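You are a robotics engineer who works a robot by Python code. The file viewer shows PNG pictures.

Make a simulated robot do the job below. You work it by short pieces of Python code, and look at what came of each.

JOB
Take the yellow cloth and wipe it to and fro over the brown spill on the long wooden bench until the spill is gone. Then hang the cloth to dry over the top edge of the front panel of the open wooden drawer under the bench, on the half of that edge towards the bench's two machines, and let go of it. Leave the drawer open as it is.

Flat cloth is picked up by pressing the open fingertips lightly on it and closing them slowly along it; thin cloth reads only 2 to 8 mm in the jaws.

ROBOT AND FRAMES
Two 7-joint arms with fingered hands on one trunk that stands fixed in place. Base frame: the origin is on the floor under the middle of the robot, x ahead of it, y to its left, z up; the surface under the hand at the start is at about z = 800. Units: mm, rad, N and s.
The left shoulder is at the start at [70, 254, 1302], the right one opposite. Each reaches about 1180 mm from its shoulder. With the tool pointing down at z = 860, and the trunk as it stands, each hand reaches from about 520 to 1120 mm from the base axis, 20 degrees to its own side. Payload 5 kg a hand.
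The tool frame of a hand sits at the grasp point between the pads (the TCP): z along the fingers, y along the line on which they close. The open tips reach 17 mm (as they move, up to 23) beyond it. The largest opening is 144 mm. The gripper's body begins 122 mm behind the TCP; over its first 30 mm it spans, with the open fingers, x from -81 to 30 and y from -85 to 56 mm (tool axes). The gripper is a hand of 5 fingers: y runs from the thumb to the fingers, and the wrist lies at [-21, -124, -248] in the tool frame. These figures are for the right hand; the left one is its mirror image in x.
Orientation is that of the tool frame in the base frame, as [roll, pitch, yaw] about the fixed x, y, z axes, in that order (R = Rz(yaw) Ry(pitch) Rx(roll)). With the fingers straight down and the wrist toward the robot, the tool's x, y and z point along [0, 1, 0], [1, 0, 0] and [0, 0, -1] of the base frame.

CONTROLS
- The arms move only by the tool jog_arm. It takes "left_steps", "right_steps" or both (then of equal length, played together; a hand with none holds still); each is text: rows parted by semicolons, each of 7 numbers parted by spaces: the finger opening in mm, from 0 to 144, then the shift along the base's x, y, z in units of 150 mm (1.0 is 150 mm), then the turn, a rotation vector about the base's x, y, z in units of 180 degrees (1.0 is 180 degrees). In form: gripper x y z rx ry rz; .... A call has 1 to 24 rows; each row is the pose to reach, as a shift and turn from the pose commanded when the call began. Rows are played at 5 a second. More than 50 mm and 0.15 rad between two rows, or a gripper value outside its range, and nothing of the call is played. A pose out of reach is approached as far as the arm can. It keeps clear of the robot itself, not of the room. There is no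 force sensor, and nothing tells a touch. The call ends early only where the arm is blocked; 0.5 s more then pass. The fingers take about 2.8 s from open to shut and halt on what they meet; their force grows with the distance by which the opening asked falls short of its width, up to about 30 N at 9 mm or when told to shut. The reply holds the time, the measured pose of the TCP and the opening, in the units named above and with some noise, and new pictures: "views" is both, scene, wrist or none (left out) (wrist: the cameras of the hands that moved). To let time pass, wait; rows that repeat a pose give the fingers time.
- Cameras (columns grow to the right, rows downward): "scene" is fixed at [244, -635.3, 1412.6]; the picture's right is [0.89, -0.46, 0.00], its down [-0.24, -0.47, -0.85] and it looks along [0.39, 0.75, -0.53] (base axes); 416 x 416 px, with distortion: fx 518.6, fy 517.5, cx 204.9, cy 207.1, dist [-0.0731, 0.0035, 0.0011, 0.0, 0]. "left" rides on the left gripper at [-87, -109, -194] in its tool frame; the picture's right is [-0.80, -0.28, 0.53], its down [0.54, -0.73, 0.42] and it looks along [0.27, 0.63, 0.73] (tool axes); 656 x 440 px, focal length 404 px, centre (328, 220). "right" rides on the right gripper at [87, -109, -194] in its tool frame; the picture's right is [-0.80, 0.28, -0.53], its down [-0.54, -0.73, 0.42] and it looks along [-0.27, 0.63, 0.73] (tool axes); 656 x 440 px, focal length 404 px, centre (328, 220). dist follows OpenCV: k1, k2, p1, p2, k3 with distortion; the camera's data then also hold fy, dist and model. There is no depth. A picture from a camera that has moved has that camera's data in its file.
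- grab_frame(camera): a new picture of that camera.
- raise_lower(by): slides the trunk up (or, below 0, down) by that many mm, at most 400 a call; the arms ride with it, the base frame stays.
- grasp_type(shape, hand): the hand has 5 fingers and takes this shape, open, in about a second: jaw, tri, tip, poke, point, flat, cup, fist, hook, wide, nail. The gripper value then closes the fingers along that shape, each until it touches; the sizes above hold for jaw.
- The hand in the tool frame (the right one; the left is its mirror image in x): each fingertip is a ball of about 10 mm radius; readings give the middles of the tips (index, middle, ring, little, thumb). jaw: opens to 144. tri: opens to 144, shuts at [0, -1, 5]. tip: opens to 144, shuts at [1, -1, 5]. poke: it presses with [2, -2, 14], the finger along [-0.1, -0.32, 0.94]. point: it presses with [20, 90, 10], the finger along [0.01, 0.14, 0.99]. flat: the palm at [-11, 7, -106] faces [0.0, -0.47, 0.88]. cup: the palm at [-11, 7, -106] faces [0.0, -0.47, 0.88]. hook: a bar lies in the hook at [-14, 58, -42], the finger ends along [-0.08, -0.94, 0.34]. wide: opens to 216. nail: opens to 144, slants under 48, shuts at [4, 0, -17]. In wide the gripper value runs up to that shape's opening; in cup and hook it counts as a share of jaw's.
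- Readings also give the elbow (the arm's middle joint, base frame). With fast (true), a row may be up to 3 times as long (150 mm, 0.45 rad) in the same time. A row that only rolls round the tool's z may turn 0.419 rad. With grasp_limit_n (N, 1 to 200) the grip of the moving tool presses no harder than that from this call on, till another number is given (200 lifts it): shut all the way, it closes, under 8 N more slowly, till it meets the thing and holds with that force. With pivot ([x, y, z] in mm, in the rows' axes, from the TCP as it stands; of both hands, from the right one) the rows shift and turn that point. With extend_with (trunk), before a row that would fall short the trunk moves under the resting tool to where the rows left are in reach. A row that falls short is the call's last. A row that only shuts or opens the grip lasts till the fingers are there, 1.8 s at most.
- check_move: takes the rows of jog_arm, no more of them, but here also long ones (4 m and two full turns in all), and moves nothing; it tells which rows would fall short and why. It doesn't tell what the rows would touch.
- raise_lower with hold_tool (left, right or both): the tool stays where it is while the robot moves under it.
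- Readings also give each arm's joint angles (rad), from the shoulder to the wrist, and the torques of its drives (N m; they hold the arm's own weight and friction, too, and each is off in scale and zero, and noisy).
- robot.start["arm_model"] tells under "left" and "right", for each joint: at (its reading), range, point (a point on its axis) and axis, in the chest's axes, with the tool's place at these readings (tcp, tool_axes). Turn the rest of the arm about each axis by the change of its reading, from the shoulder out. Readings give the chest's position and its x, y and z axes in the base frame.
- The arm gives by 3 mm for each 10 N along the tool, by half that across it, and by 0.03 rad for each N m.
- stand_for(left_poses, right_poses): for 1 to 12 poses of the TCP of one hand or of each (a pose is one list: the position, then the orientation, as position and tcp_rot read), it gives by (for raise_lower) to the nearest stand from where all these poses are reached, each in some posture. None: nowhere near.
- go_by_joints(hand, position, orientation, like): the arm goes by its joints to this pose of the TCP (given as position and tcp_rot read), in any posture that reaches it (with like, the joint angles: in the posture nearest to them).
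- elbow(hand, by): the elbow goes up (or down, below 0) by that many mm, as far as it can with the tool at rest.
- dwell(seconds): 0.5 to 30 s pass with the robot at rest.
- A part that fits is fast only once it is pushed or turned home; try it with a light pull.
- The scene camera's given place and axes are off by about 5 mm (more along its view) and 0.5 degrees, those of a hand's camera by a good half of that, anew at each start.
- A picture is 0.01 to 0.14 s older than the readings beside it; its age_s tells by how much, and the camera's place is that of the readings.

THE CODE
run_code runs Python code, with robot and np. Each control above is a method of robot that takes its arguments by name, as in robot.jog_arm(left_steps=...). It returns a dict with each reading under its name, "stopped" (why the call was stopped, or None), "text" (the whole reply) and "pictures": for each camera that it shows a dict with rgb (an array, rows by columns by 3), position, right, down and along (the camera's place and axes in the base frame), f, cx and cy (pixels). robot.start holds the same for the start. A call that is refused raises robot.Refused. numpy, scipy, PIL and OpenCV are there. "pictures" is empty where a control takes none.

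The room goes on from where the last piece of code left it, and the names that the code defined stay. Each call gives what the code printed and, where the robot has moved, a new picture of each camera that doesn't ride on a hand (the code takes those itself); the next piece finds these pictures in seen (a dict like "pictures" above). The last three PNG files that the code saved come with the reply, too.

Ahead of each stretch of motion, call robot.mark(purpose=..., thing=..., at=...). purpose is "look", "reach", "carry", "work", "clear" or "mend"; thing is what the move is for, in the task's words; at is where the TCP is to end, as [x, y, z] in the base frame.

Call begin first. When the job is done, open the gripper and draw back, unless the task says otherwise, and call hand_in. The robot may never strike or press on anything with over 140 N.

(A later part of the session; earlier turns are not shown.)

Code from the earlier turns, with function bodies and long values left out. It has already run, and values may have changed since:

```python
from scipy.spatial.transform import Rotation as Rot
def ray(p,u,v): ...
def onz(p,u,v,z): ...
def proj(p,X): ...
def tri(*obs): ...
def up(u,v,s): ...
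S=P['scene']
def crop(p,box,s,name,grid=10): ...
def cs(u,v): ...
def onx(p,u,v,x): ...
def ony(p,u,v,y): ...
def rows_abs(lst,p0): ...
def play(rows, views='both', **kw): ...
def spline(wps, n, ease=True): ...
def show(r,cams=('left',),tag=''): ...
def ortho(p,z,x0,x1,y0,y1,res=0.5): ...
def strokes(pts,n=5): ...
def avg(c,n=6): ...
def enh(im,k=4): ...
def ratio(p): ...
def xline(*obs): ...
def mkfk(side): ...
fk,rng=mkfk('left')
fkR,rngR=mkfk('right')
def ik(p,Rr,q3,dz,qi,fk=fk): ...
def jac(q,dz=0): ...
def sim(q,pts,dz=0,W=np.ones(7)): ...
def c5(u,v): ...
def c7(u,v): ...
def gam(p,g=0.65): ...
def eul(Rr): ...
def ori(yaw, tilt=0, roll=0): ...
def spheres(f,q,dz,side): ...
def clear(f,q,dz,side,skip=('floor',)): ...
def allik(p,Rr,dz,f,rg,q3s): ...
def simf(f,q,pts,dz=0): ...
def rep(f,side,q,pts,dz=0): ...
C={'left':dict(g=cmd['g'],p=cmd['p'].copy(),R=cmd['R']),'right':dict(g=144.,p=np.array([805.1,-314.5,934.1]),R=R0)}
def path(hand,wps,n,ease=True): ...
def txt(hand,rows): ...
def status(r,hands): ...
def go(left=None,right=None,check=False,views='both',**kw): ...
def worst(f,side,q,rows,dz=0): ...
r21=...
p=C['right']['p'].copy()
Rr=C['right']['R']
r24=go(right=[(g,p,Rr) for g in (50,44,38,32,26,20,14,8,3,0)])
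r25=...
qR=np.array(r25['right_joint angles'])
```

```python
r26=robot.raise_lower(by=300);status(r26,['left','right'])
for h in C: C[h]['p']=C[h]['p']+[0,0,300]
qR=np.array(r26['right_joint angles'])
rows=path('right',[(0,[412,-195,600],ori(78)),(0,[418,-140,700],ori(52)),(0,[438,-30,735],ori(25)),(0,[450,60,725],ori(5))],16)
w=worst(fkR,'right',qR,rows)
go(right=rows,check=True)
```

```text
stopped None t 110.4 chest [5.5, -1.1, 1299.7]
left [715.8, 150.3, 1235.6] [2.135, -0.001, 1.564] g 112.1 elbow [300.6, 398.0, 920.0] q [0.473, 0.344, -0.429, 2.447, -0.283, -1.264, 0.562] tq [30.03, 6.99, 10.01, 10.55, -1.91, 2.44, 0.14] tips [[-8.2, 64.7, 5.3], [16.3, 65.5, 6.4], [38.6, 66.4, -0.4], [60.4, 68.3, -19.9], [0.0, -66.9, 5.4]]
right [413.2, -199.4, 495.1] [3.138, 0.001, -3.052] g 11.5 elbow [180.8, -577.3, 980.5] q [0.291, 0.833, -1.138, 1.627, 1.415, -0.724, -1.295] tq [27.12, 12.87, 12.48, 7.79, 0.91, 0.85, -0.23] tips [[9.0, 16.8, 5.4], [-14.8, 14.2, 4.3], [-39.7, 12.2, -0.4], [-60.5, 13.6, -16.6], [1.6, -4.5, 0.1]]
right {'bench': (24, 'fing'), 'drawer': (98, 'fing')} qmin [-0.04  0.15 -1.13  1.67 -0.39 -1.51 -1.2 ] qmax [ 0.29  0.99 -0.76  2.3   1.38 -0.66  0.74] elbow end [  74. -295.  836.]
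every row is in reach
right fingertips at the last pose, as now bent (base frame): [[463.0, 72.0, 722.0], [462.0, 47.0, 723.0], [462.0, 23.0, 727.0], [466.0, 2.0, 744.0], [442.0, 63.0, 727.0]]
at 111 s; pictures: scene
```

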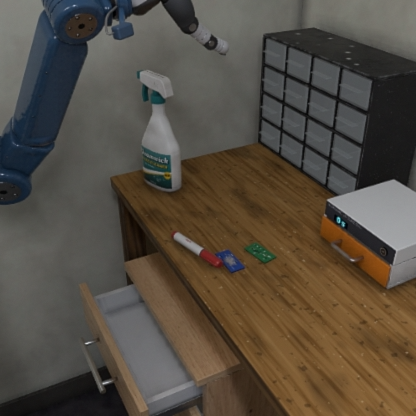

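```python
robot.mark(purpose='carry',thing='yellow cloth to the top edge of the drawer front',at=[400,70,592])
r27=go(right=rows)
S27=avg('scene',4);R27=avg('right',4)
for q in (S27,R27): q['rgb']=q['rgb'].round().astype(np.uint8)
show({'pictures':{'right':gam(R27)}},('right',));crop(gam(S27),(50,250,230,416),7,'b.png')
```

```text
stopped None t 114.5 chest [5.0, 0.7, 1301.4]
right [448.0, 61.9, 727.4] [-3.138, -0.001, 1.663] g 10.7 elbow [87.3, -309.8, 835.3] q [-0.007, 0.176, -0.922, 2.128, -0.375, -1.539, 0.791] tq [19.2, -10.78, 2.93, 11.38, -1.2, 1.61, -0.39] tips [[9.4, 15.9, 4.9], [-15.0, 15.2, 5.1], [-39.7, 12.2, -0.4], [-60.5, 13.6, -16.6], [-0.6, -4.6, 0.7]]
at 115 s; pictures: scene, right.png, b.png
```

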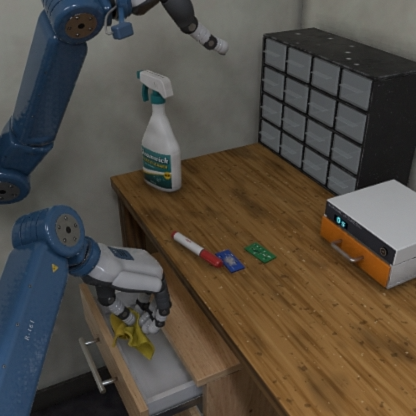

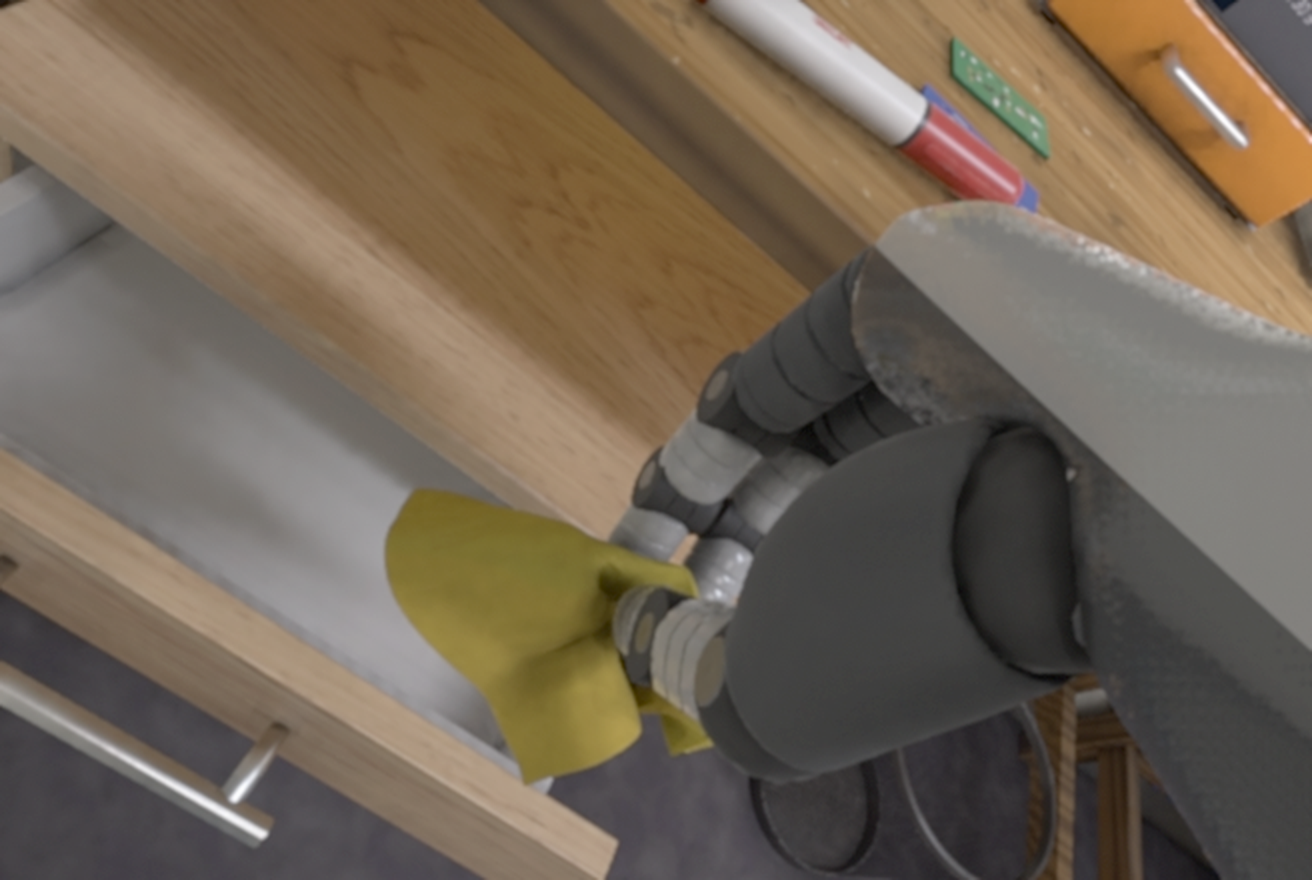

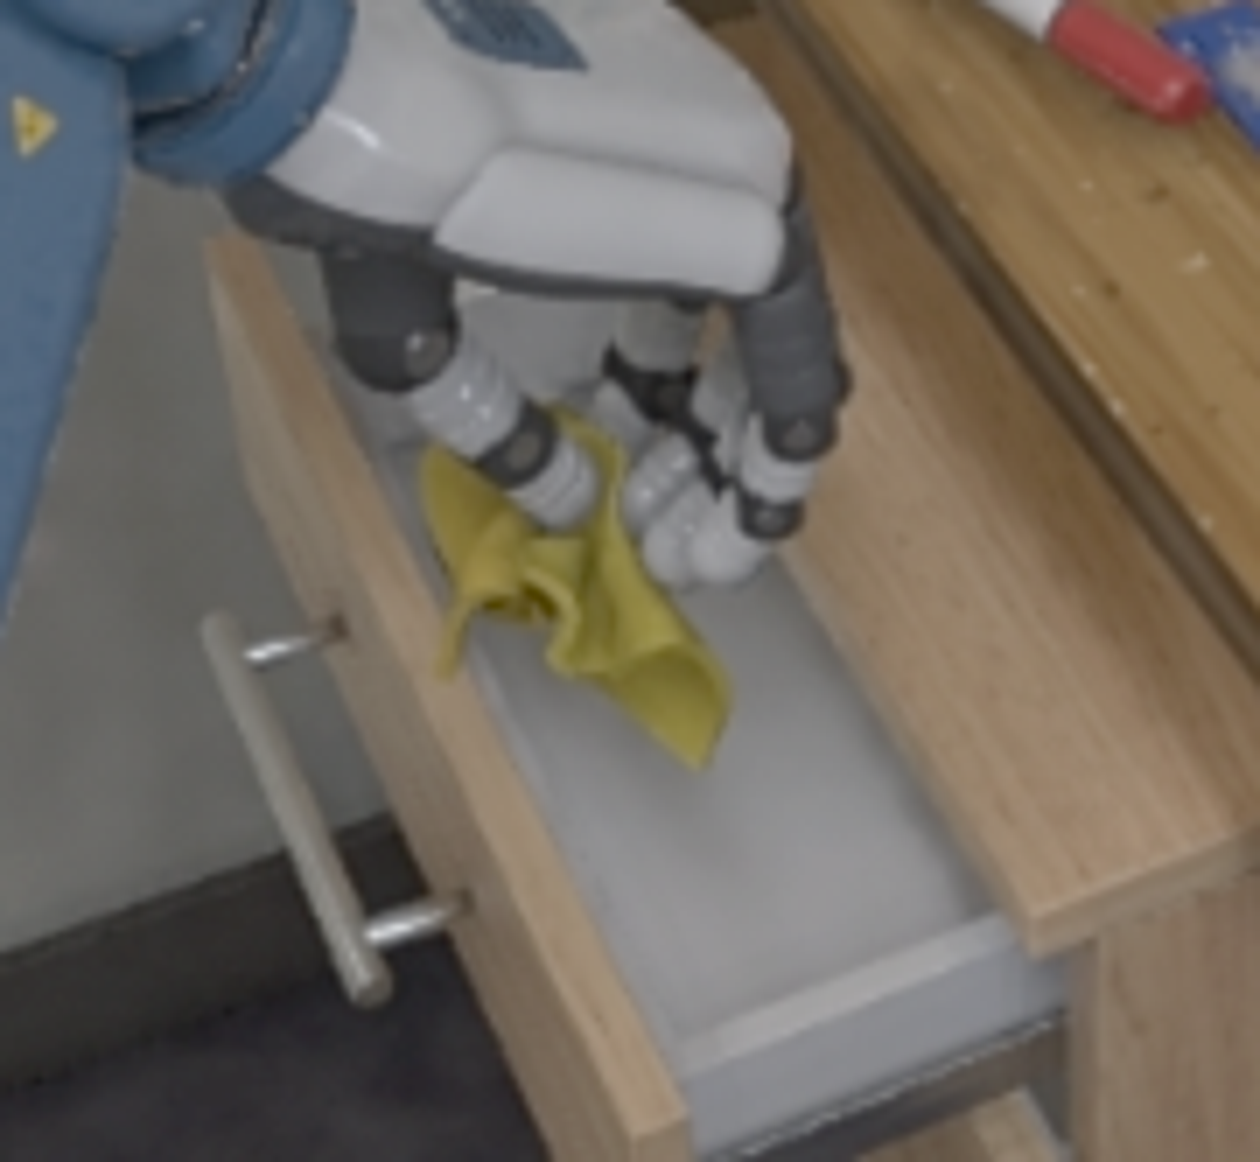

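```python
tcp=np.array(r27['right_position'])
for n,a,b in [('C',(445,682),(527,783)),('A',(572,675),(672,753)),('A2',(552,660),(672,753)),('apex',(612,455),(692,585)),('leftside',(425,470),(390,550)),('mid',(485,598),(640,715))]:
    X,e=tri((S27,*c7(*a)),(R27,*up(*b,2)));print(n,X-tcp,e)
print('panel corner',tri((S,*cs(526,1015)),(R27,*up(617,841,2))), onz(R27,*up(617,841,2),571.5),onz(R27,*up(604,878,2),571.5),onz(R27,*up(0,450,2),571.5),onz(R27,*up(0,512,2),571.5))
for z in (-40,-60,-80,-100): print(z,'B',onz(S27,*c7(700,770),tcp[2]+z)-tcp,'Bfold',onz(S27,*c7(730,690),tcp[2]+z)-tcp,'D',onz(R27,*up(415,490,2),tcp[2]+z)-tcp)
crop(gam(S27),(95,295,175,375),14,'a.png');crop(gam(R27),(170,220,400,410),5,'b.png')
print(clear(fk,np.array(r26['left_joint angles']),0,'left'))
```

```text
C [-43.29  -8.28 -53.77] [0.3, 0.3]
A [-17.64 -40.37 -33.29] [0.3, 0.3]
A2 [-20.96 -37.55 -27.94] [0.6, 0.6]
apex [10.09 -7.03  5.98] [0.4, 0.4]
leftside [-17.8   65.97 -44.24] [6.6, 6.6]
mid [-27.28 -17.41 -16.24] [5.3, 5.3]
panel corner (array([434.16, -30.83, 572.75]), [1.5, 1.5]) [436.09 -31.53 571.5 ] [420.32 -32.16 571.5 ] [434.04 259.29 571.5 ] [416.27 242.59 571.5 ]
-40 B [  2.29 -79.87 -40.  ] Bfold [ 19.78 -58.   -40.  ] D [  8.31  72.05 -40.  ]
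-60 B [  7.98 -62.85 -60.  ] Bfold [ 25.96 -40.38 -60.  ] D [ 19.17  71.67 -60.  ]
-80 B [ 13.67 -45.82 -80.  ] Bfold [ 32.13 -22.75 -80.  ] D [ 30.04  71.29 -80.  ]
-100 B [  19.35  -28.8  -100.  ] Bfold [  38.3    -5.12 -100.  ] D [  40.9   70.9 -100. ]
{'wall': (74, 'upper')}
at 115 s; pictures: a.png, b.png
```

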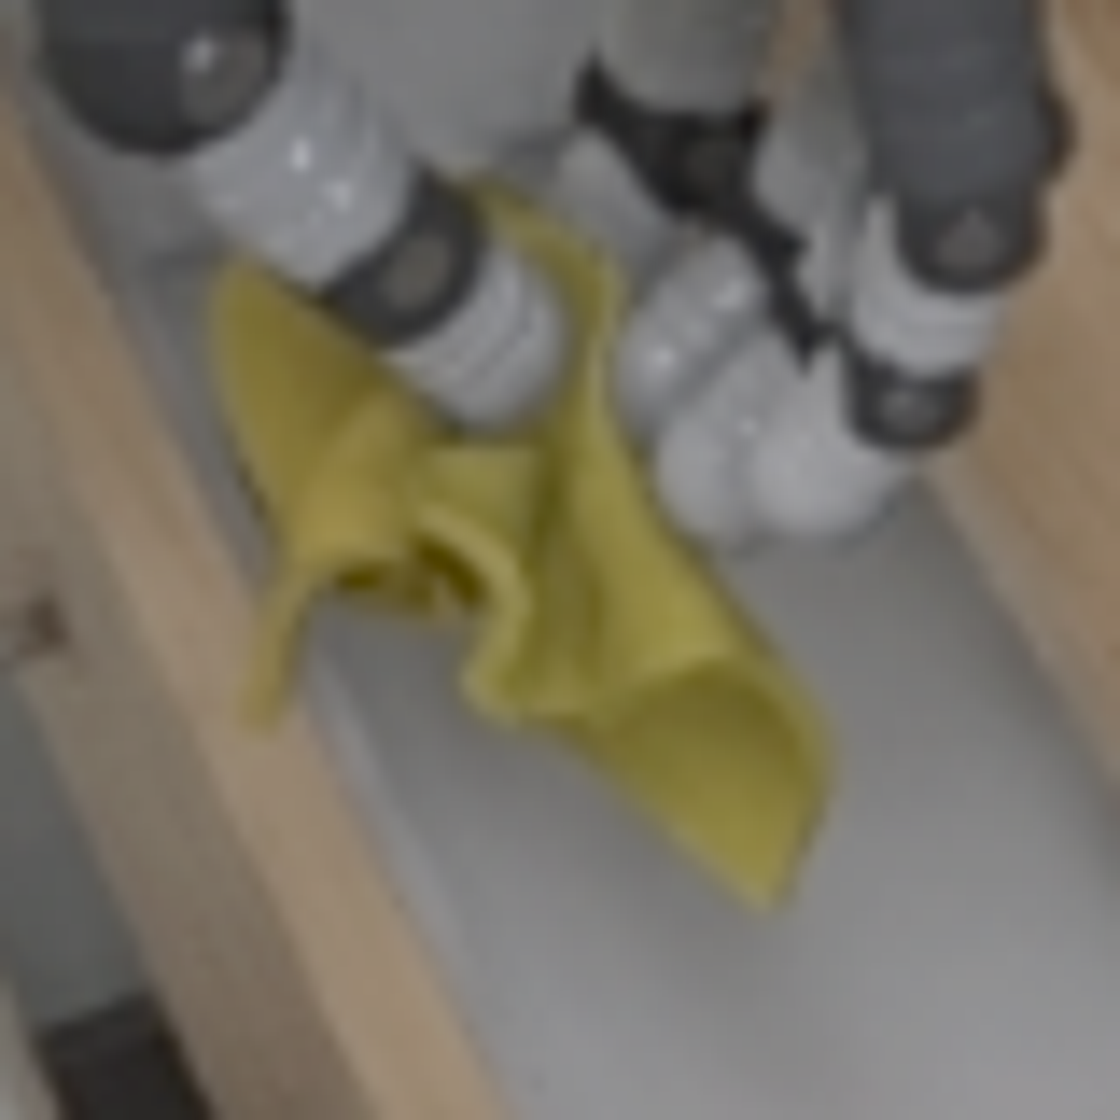

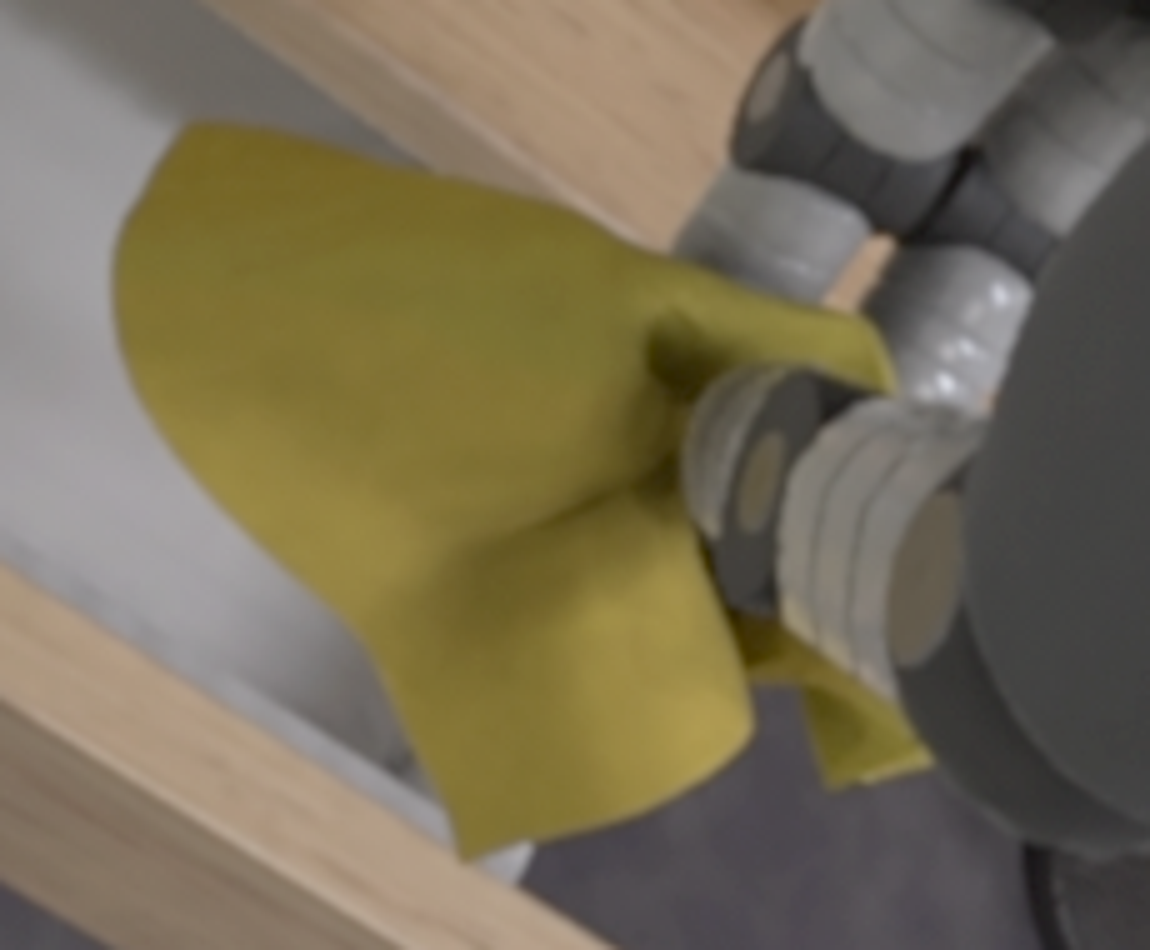

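```python
Y=ori(-12)
rows=path('right',[(0,[458,60,685],ori(-4)),(0,[463,58,640],Y)],6)
go(right=rows+[(0,[440,58,625],Y),(0,[414,58,592],Y),(0,[400,58,592],Y)],check=True)
worst(fkR,'right',np.array(r27['right_joint angles']),rows)
```

```text
every row is in reach
right fingertips at the last pose, as now bent (base frame): [[414.0, 65.0, 589.0], [408.0, 41.0, 589.0], [400.0, 18.0, 594.0], [398.0, -3.0, 611.0], [392.0, 59.0, 594.0]]
right {'bench': (22, 'fing'), 'ped': (42, 'tip'), 'drawer': (52, 'tip'), 'handle': (81, 'tip')} qmin [-0.06  0.09 -0.91  1.89 -0.56 -1.52  0.82] qmax [-0.01  0.17 -0.88  2.09 -0.39 -1.46  1.06] elbow end [  64. -269.  834.]
at 115 s; pictures: scene
```

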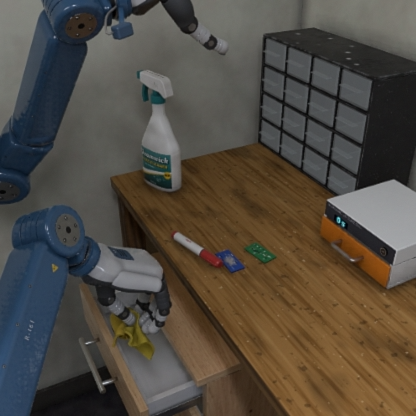

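```python
r28=go(right=rows)
def look(box=(90,320,185,410)):
    Sx=avg('scene',4);Rx=avg('right',4)
    for q in (Sx,Rx): q['rgb']=q['rgb'].round().astype(np.uint8)
    crop(gam(Sx),box,12,'a.png');crop(gam(Rx),(130,190,430,440),4,'b.png');return Sx,Rx
S28,R28=look()
```

```text
stopped None t 116.4 chest [5.0, 1.1, 1301.6]
right [459.4, 60.4, 641.1] [3.138, 0.003, 1.363] g 10.7 elbow [60.5, -271.4, 833.0] q [-0.066, 0.094, -0.89, 1.899, -0.567, -1.473, 1.068] tq [18.48, -11.61, -0.56, 11.51, -1.5, 1.32, -0.12] tips [[9.4, 15.9, 4.9], [-15.0, 15.2, 5.1], [-39.7, 12.2, -0.4], [-60.5, 13.6, -16.6], [-1.8, -3.8, -0.6]]
at 117 s; pictures: scene, a.png, b.png
```

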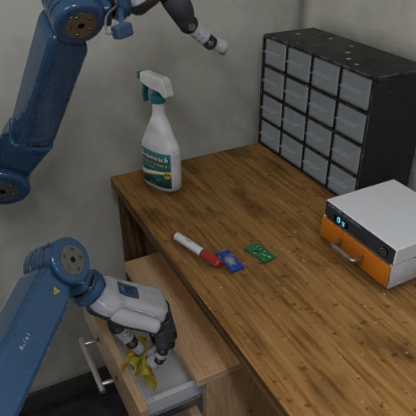

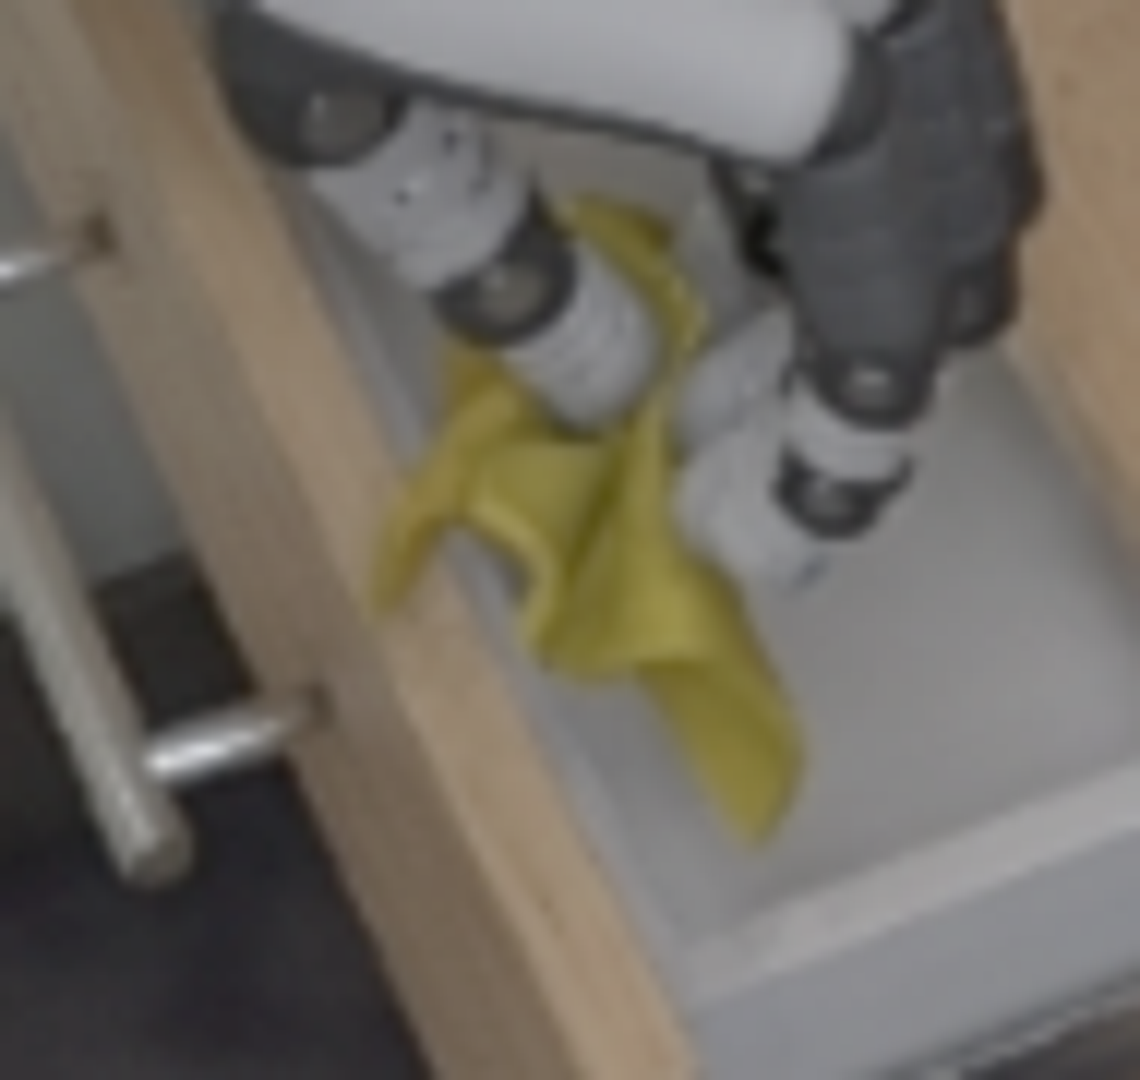

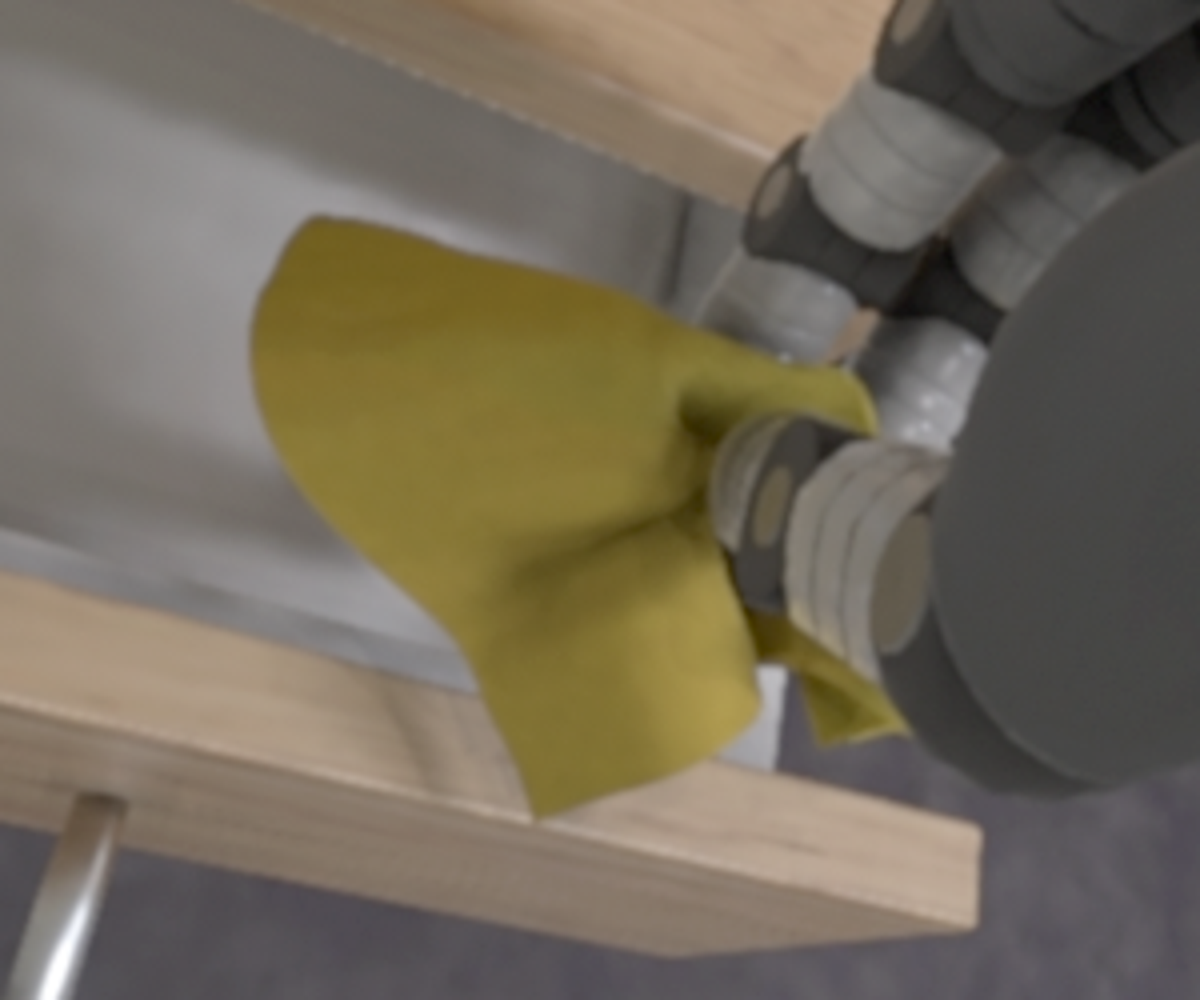

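```python
r29=go(right=path('right',[(0,[449,58,617],Y),(0,[432,58,602],Y),(0,[416,58,594],Y)],8))
S29,R29=look((85,326,180,416))
```

```text
stopped None t 119.0 chest [4.7, 1.0, 1301.3]
right [412.5, 59.7, 596.1] [3.137, 0.003, 1.365] g 10.6 elbow [23.5, -285.4, 832.7] q [-0.14, 0.126, -0.929, 1.857, -0.632, -1.398, 1.157] tq [12.48, -10.62, 0.9, 11.51, -1.43, 0.97, -0.36] tips [[9.4, 15.9, 4.9], [-15.9, 14.4, 4.4], [-39.7, 12.2, -0.4], [-60.5, 13.6, -16.6], [-1.8, -3.8, -0.6]]
at 120 s; pictures: scene, a.png, b.png
```

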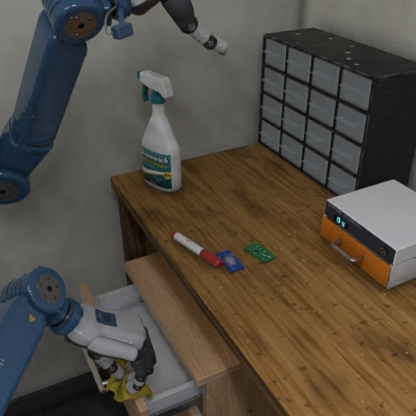

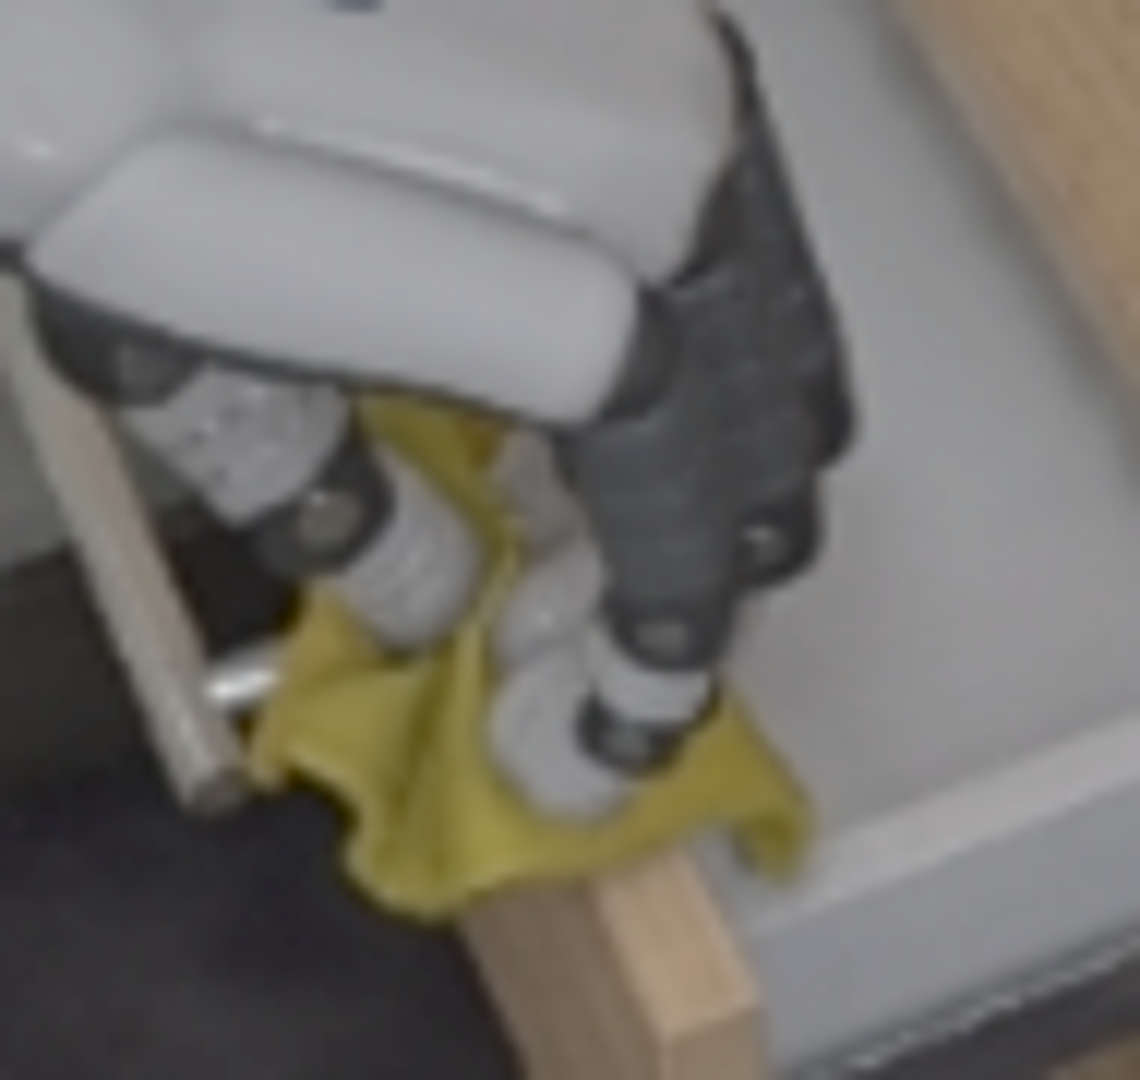

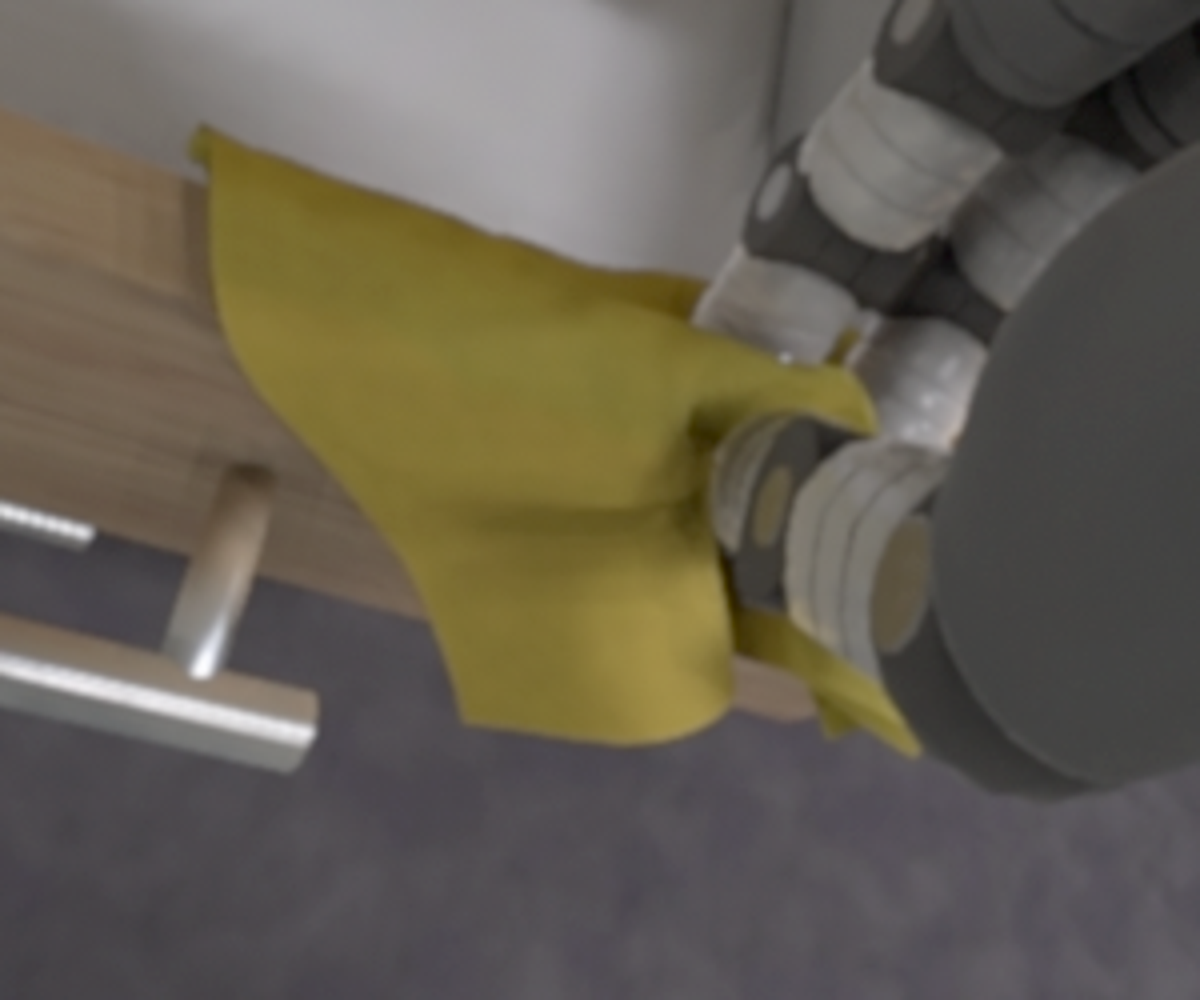

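```python
def s12(u,v): a,b=up(u,v,12);return 85+a,326+b
def r4(u,v): a,b=up(u,v,4);return 130+a,190+b
print('C',tri((S29,*s12(262,785)),(R29,*r4(465,722))))
print('A',tri((S29,*s12(430,912)),(R29,*r4(918,755))),tri((S29,*s12(350,865)),(R29,*r4(832,738))))
print('left edge on top',onz(R29,*r4(208,185),575),onz(R29,*r4(213,295),575),'panel',onz(R29,*r4(100,150),571.5),onz(R29,*r4(100,268),571.5))
for z in (560,545,530): print(z,'D?',onz(R29,*r4(193,150),z),'B',onz(S29,*s12(785,880),z),'Bf',onz(S29,*s12(805,810),z))
print('right edge on top',onz(S29,*s12(600,875),574),onz(S29,*s12(690,835),574))
Rt=Rot.from_euler('xyz',r29['right_tcp_rot']);print(np.array(r29['right_position'])+Rt.apply(r29['right_fingertips']))
Lx=avg('left',2);Lx['rgb']=Lx['rgb'].round().astype(np.uint8)
print(proj(Lx,[425,60,572]))
```

```text
C (array([382.56,  74.37, 534.58]), [0.1, 0.1])
A (array([390.42,  10.24, 568.11]), [3.0, 3.0]) (array([385.76,  26.47, 567.15]), [0.7, 0.7])
left edge on top [434.07 143.92 575.  ] [418.67 138.23 575.  ] panel [435.05 158.64 571.5 ] [418.52 152.81 571.5 ]
560 D? [446.46 146.07 560.  ] B [448.95  -3.08 560.  ] Bf [457.24   8.38 560.  ]
545 D? [454.53 144.64 545.  ] B [452.56   8.04 545.  ] Bf [460.99  19.71 545.  ]
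530 D? [462.6  143.22 530.  ] B [456.16  19.17 530.  ] Bf [464.74  31.03 530.  ]
right edge on top [419.34   0.92 574.  ] [435.2    1.67 574.  ]
[[430.    65.63 591.24]
 [423.36  41.18 591.81]
 [416.33  18.35 596.68]
 [413.39  -2.24 612.94]
 [408.41  58.72 596.69]]
[[ -532.77 -1205.83]]
at 120 s; pictures: none, as the robot has not moved
```

```python
robot.mark(purpose='clear',thing='let go of the yellow cloth',at=[415,60,591])
p=np.array([418,58,589.5])
r30=go(right=[(0,p,Y),(28,p,Y)])
S30,R30=look((85,326,180,416))
```

```text
stopped None t 120.8 chest [4.6, 1.0, 1301.3]
right [414.5, 58.9, 592.7] [3.137, 0.003, 1.363] g 27.4 elbow [24.9, -283.8, 835.3] q [-0.138, 0.124, -0.927, 1.848, -0.63, -1.393, 1.159] tq [13.22, -9.26, -0.03, 10.68, -1.42, 1.14, -0.14] tips [[9.4, 25.2, 5.7], [-16.4, 26.0, 5.7], [-38.8, 24.0, 0.0], [-61.1, 27.0, -16.8], [0.4, -26.3, 5.3]]
at 122 s; pictures: scene, a.png, b.png
```

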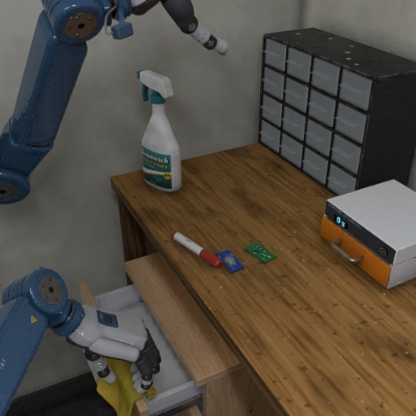

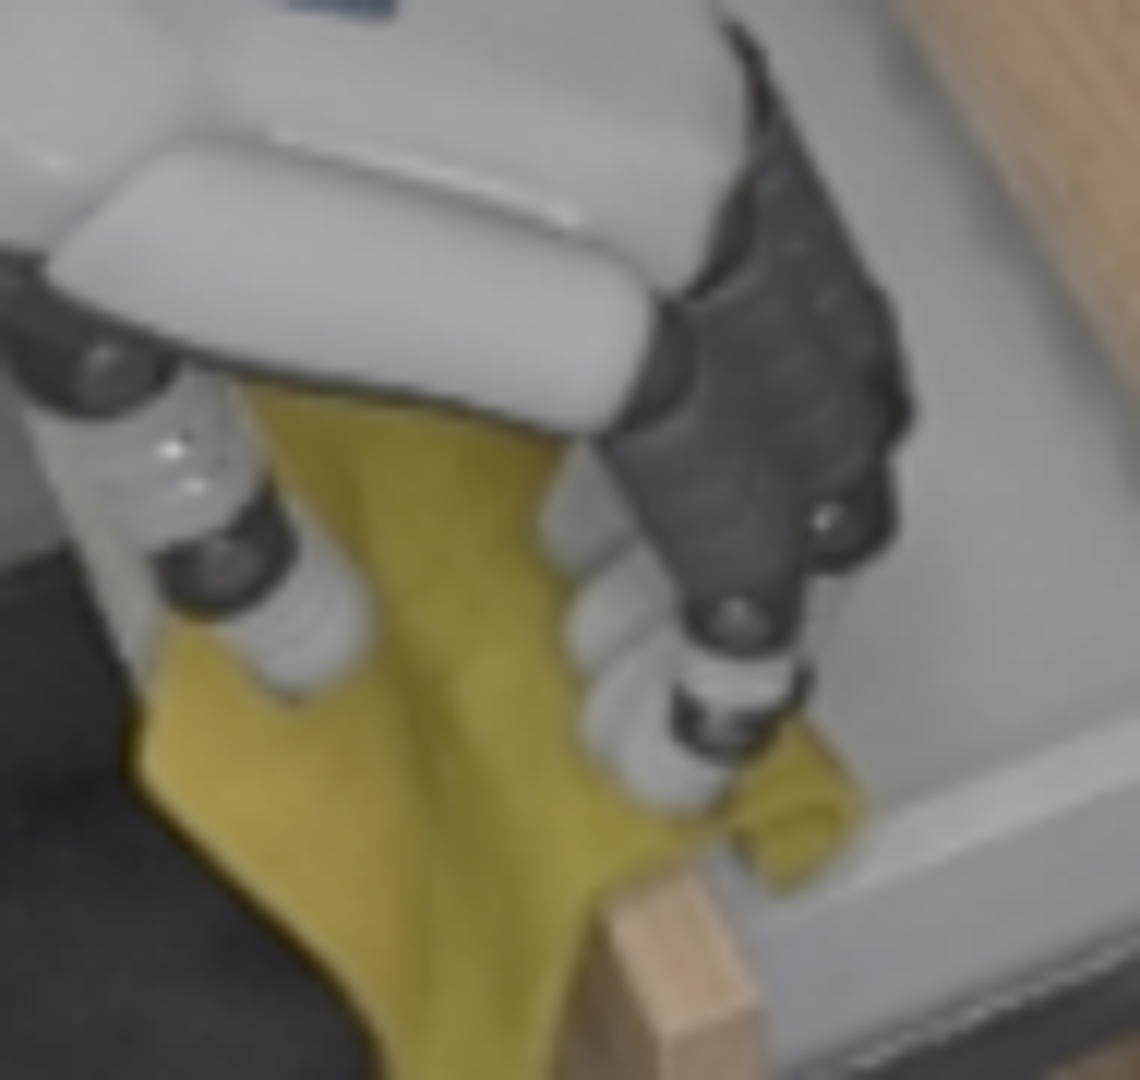

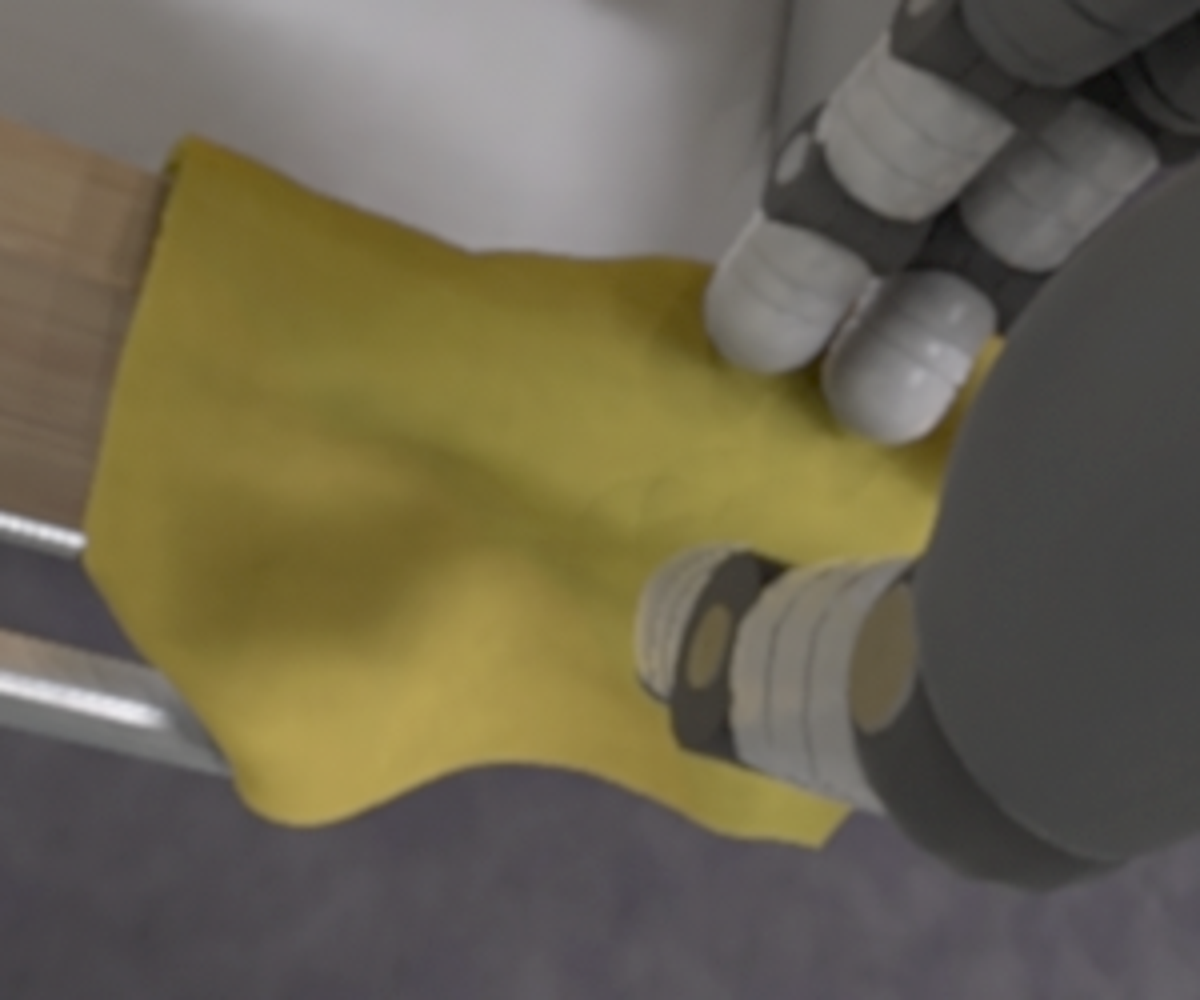

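```python
for x in (412,400,390,380): print(x,'C',onx(R30,*r4(85,550),x),'A',onx(R30,*r4(820,847),x),'mid',onx(R30,*r4(520,763),x),'bulge',onx(R30,*r4(295,826),x))
print('bulge tri',tri((S30,*s12(135,765)),(R30,*r4(295,826))),tri((S30,*s12(135,765)),(R30,*r4(400,790))))
print('left edge on top',onz(R30,*r4(165,185),575),onz(R30,*r4(140,290),575),onz(R30,*r4(188,135),570))
print('right edge on top',onz(S30,*s12(600,905),574),onz(S30,*s12(690,865),574))
for z in (560,545,530): print(z,'B',onz(S30,*s12(790,890),z),'Bf',onz(S30,*s12(860,800),z))
print('handle',tri((R30,*r4(20,680)),(R27,*up(130,740,2))),tri((R29,*r4(305,735)),(R27,*up(262,833,2))))
Rt=Rot.from_euler('xyz',r30['right_tcp_rot']);print(np.array(r30['right_position'])+Rt.apply(r30['right_fingertips']))
print(np.abs(r30['pictures']['right']['rgb'].astype(float)-R30['rgb']).mean())
crop(gam(r30['pictures']['right']),(130,190,430,440),4,'a.png')
```

```text
412 C [412.   129.64 472.18] A [412.  -87.1 387. ] mid [412.     7.37 395.93] bulge [412.    13.68 241.59]
400 C [400.   134.99 515.74] A [400.   -51.57 442.42] mid [400.    29.74 450.11] bulge [400.    35.18 317.26]
390 C [390.   139.46 552.05] A [390.   -21.97 488.6 ] mid [390.    48.39 495.25] bulge [390.    53.09 380.31]
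380 C [380.   143.92 588.35] A [380.     7.64 534.79] mid [380.    67.04 540.4 ] bulge [380.    71.   443.36]
bulge tri (array([366.04,  94.72, 526.77]), [0.7, 0.7]) (array([367.96,  84.66, 539.85]), [4.4, 4.4])
left edge on top [433.12 149.03 575.  ] [417.55 147.15 575.  ] [444.34 148.15 570.  ]
right edge on top [417.25  -4.54 574.  ] [433.02  -3.82 574.  ]
560 B [448.93  -5.28 560.  ] Bf [466.14   6.12 560.  ]
545 B [452.53   5.81 545.  ] Bf [470.05  17.41 545.  ]
530 B [456.14  16.89 530.  ] Bf [473.96  28.69 530.  ]
handle (array([363.65, 151.83, 624.55]), [6.1, 6.1]) (array([378.03,  95.29, 521.64]), [0.3, 0.3])
[[441.12  62.88 587.09]
 [436.58  37.47 587.17]
 [429.98  15.98 592.93]
 [428.25  -6.39 609.81]
 [388.87  64.7  587.28]]
3.2350309497413154
at 122 s; pictures: a.png
```

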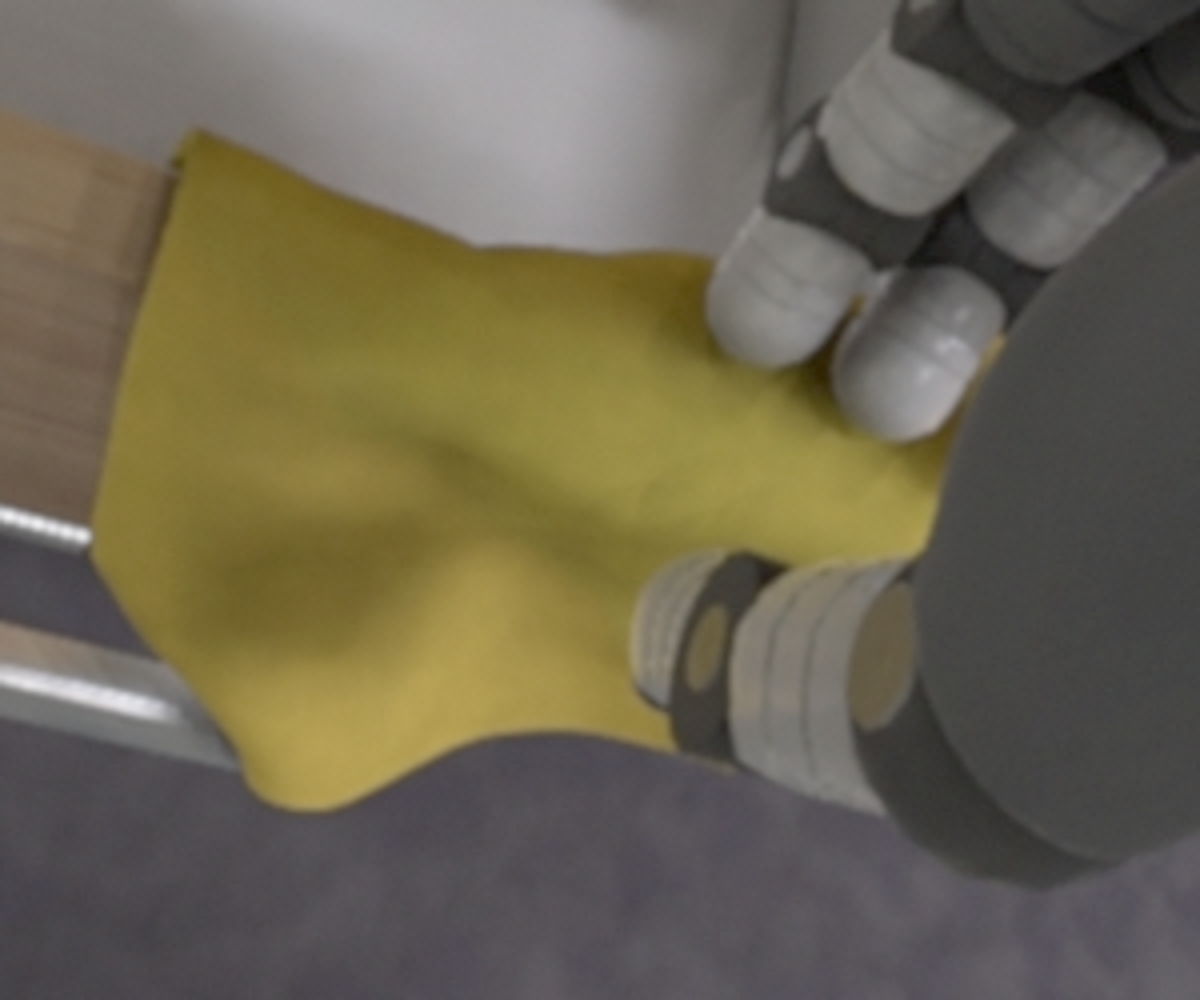

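```python
robot.mark(purpose='clear',thing='yellow cloth on the drawer front',at=[420,-40,760])
rows=path('right',[(30,[418,58,612],Y),(50,[418,52,660],ori(-8)),(90,[420,10,725],ori(2)),(110,[420,-40,760],ori(10))],11)
print(np.array([r[1] for r in rows]))
worst(fkR,'right',np.array(r30['right_joint angles']),rows)
r31=go(right=rows)
S31=avg('scene',4);R31=avg('right',4)
for q in (S31,R31): q['rgb']=q['rgb'].round().astype(np.uint8)
crop(gam(S31),(60,300,190,416),9,'a.png');show({'pictures':{'right':gam(R31)}},('right',))
```

```text
[[418.    58.   601.47]
 [418.    57.89 617.67]
 [418.    56.03 637.46]
 [418.    52.26 658.75]
 [418.39  44.57 679.98]
 [419.27  31.19 700.72]
 [419.93  15.67 719.04]
 [420.     0.63 733.78]
 [420.   -14.81 745.54]
 [420.   -28.96 754.25]
 [420.   -40.   760.  ]]
right {'drawer': (14, 'tip'), 'handle': (44, 'tip'), 'ped': (65, 'fing'), 'bench': (54, 'fing')} qmin [-0.13  0.12 -0.92  1.86 -0.61 -1.53  0.72] qmax [-0.06  0.41 -0.82  2.35 -0.2  -1.4   1.15] elbow end [  66. -416.  863.]
stopped None t 124.8 chest [4.2, -0.3, 1300.2]
right [416.0, -39.3, 763.3] [3.139, 0.001, 1.749] g 68.1 elbow [64.0, -417.5, 861.2] q [-0.072, 0.41, -0.827, 2.374, -0.213, -1.524, 0.716] tq [17.0, -2.23, 5.42, 9.82, -1.33, 1.91, -0.08] tips [[8.6, 46.3, 6.6], [-15.6, 45.9, 5.7], [-38.3, 47.5, 0.8], [-60.1, 48.6, -16.9], [-0.8, -47.1, 4.0]]
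at 125 s; pictures: scene, a.png, right.png
```

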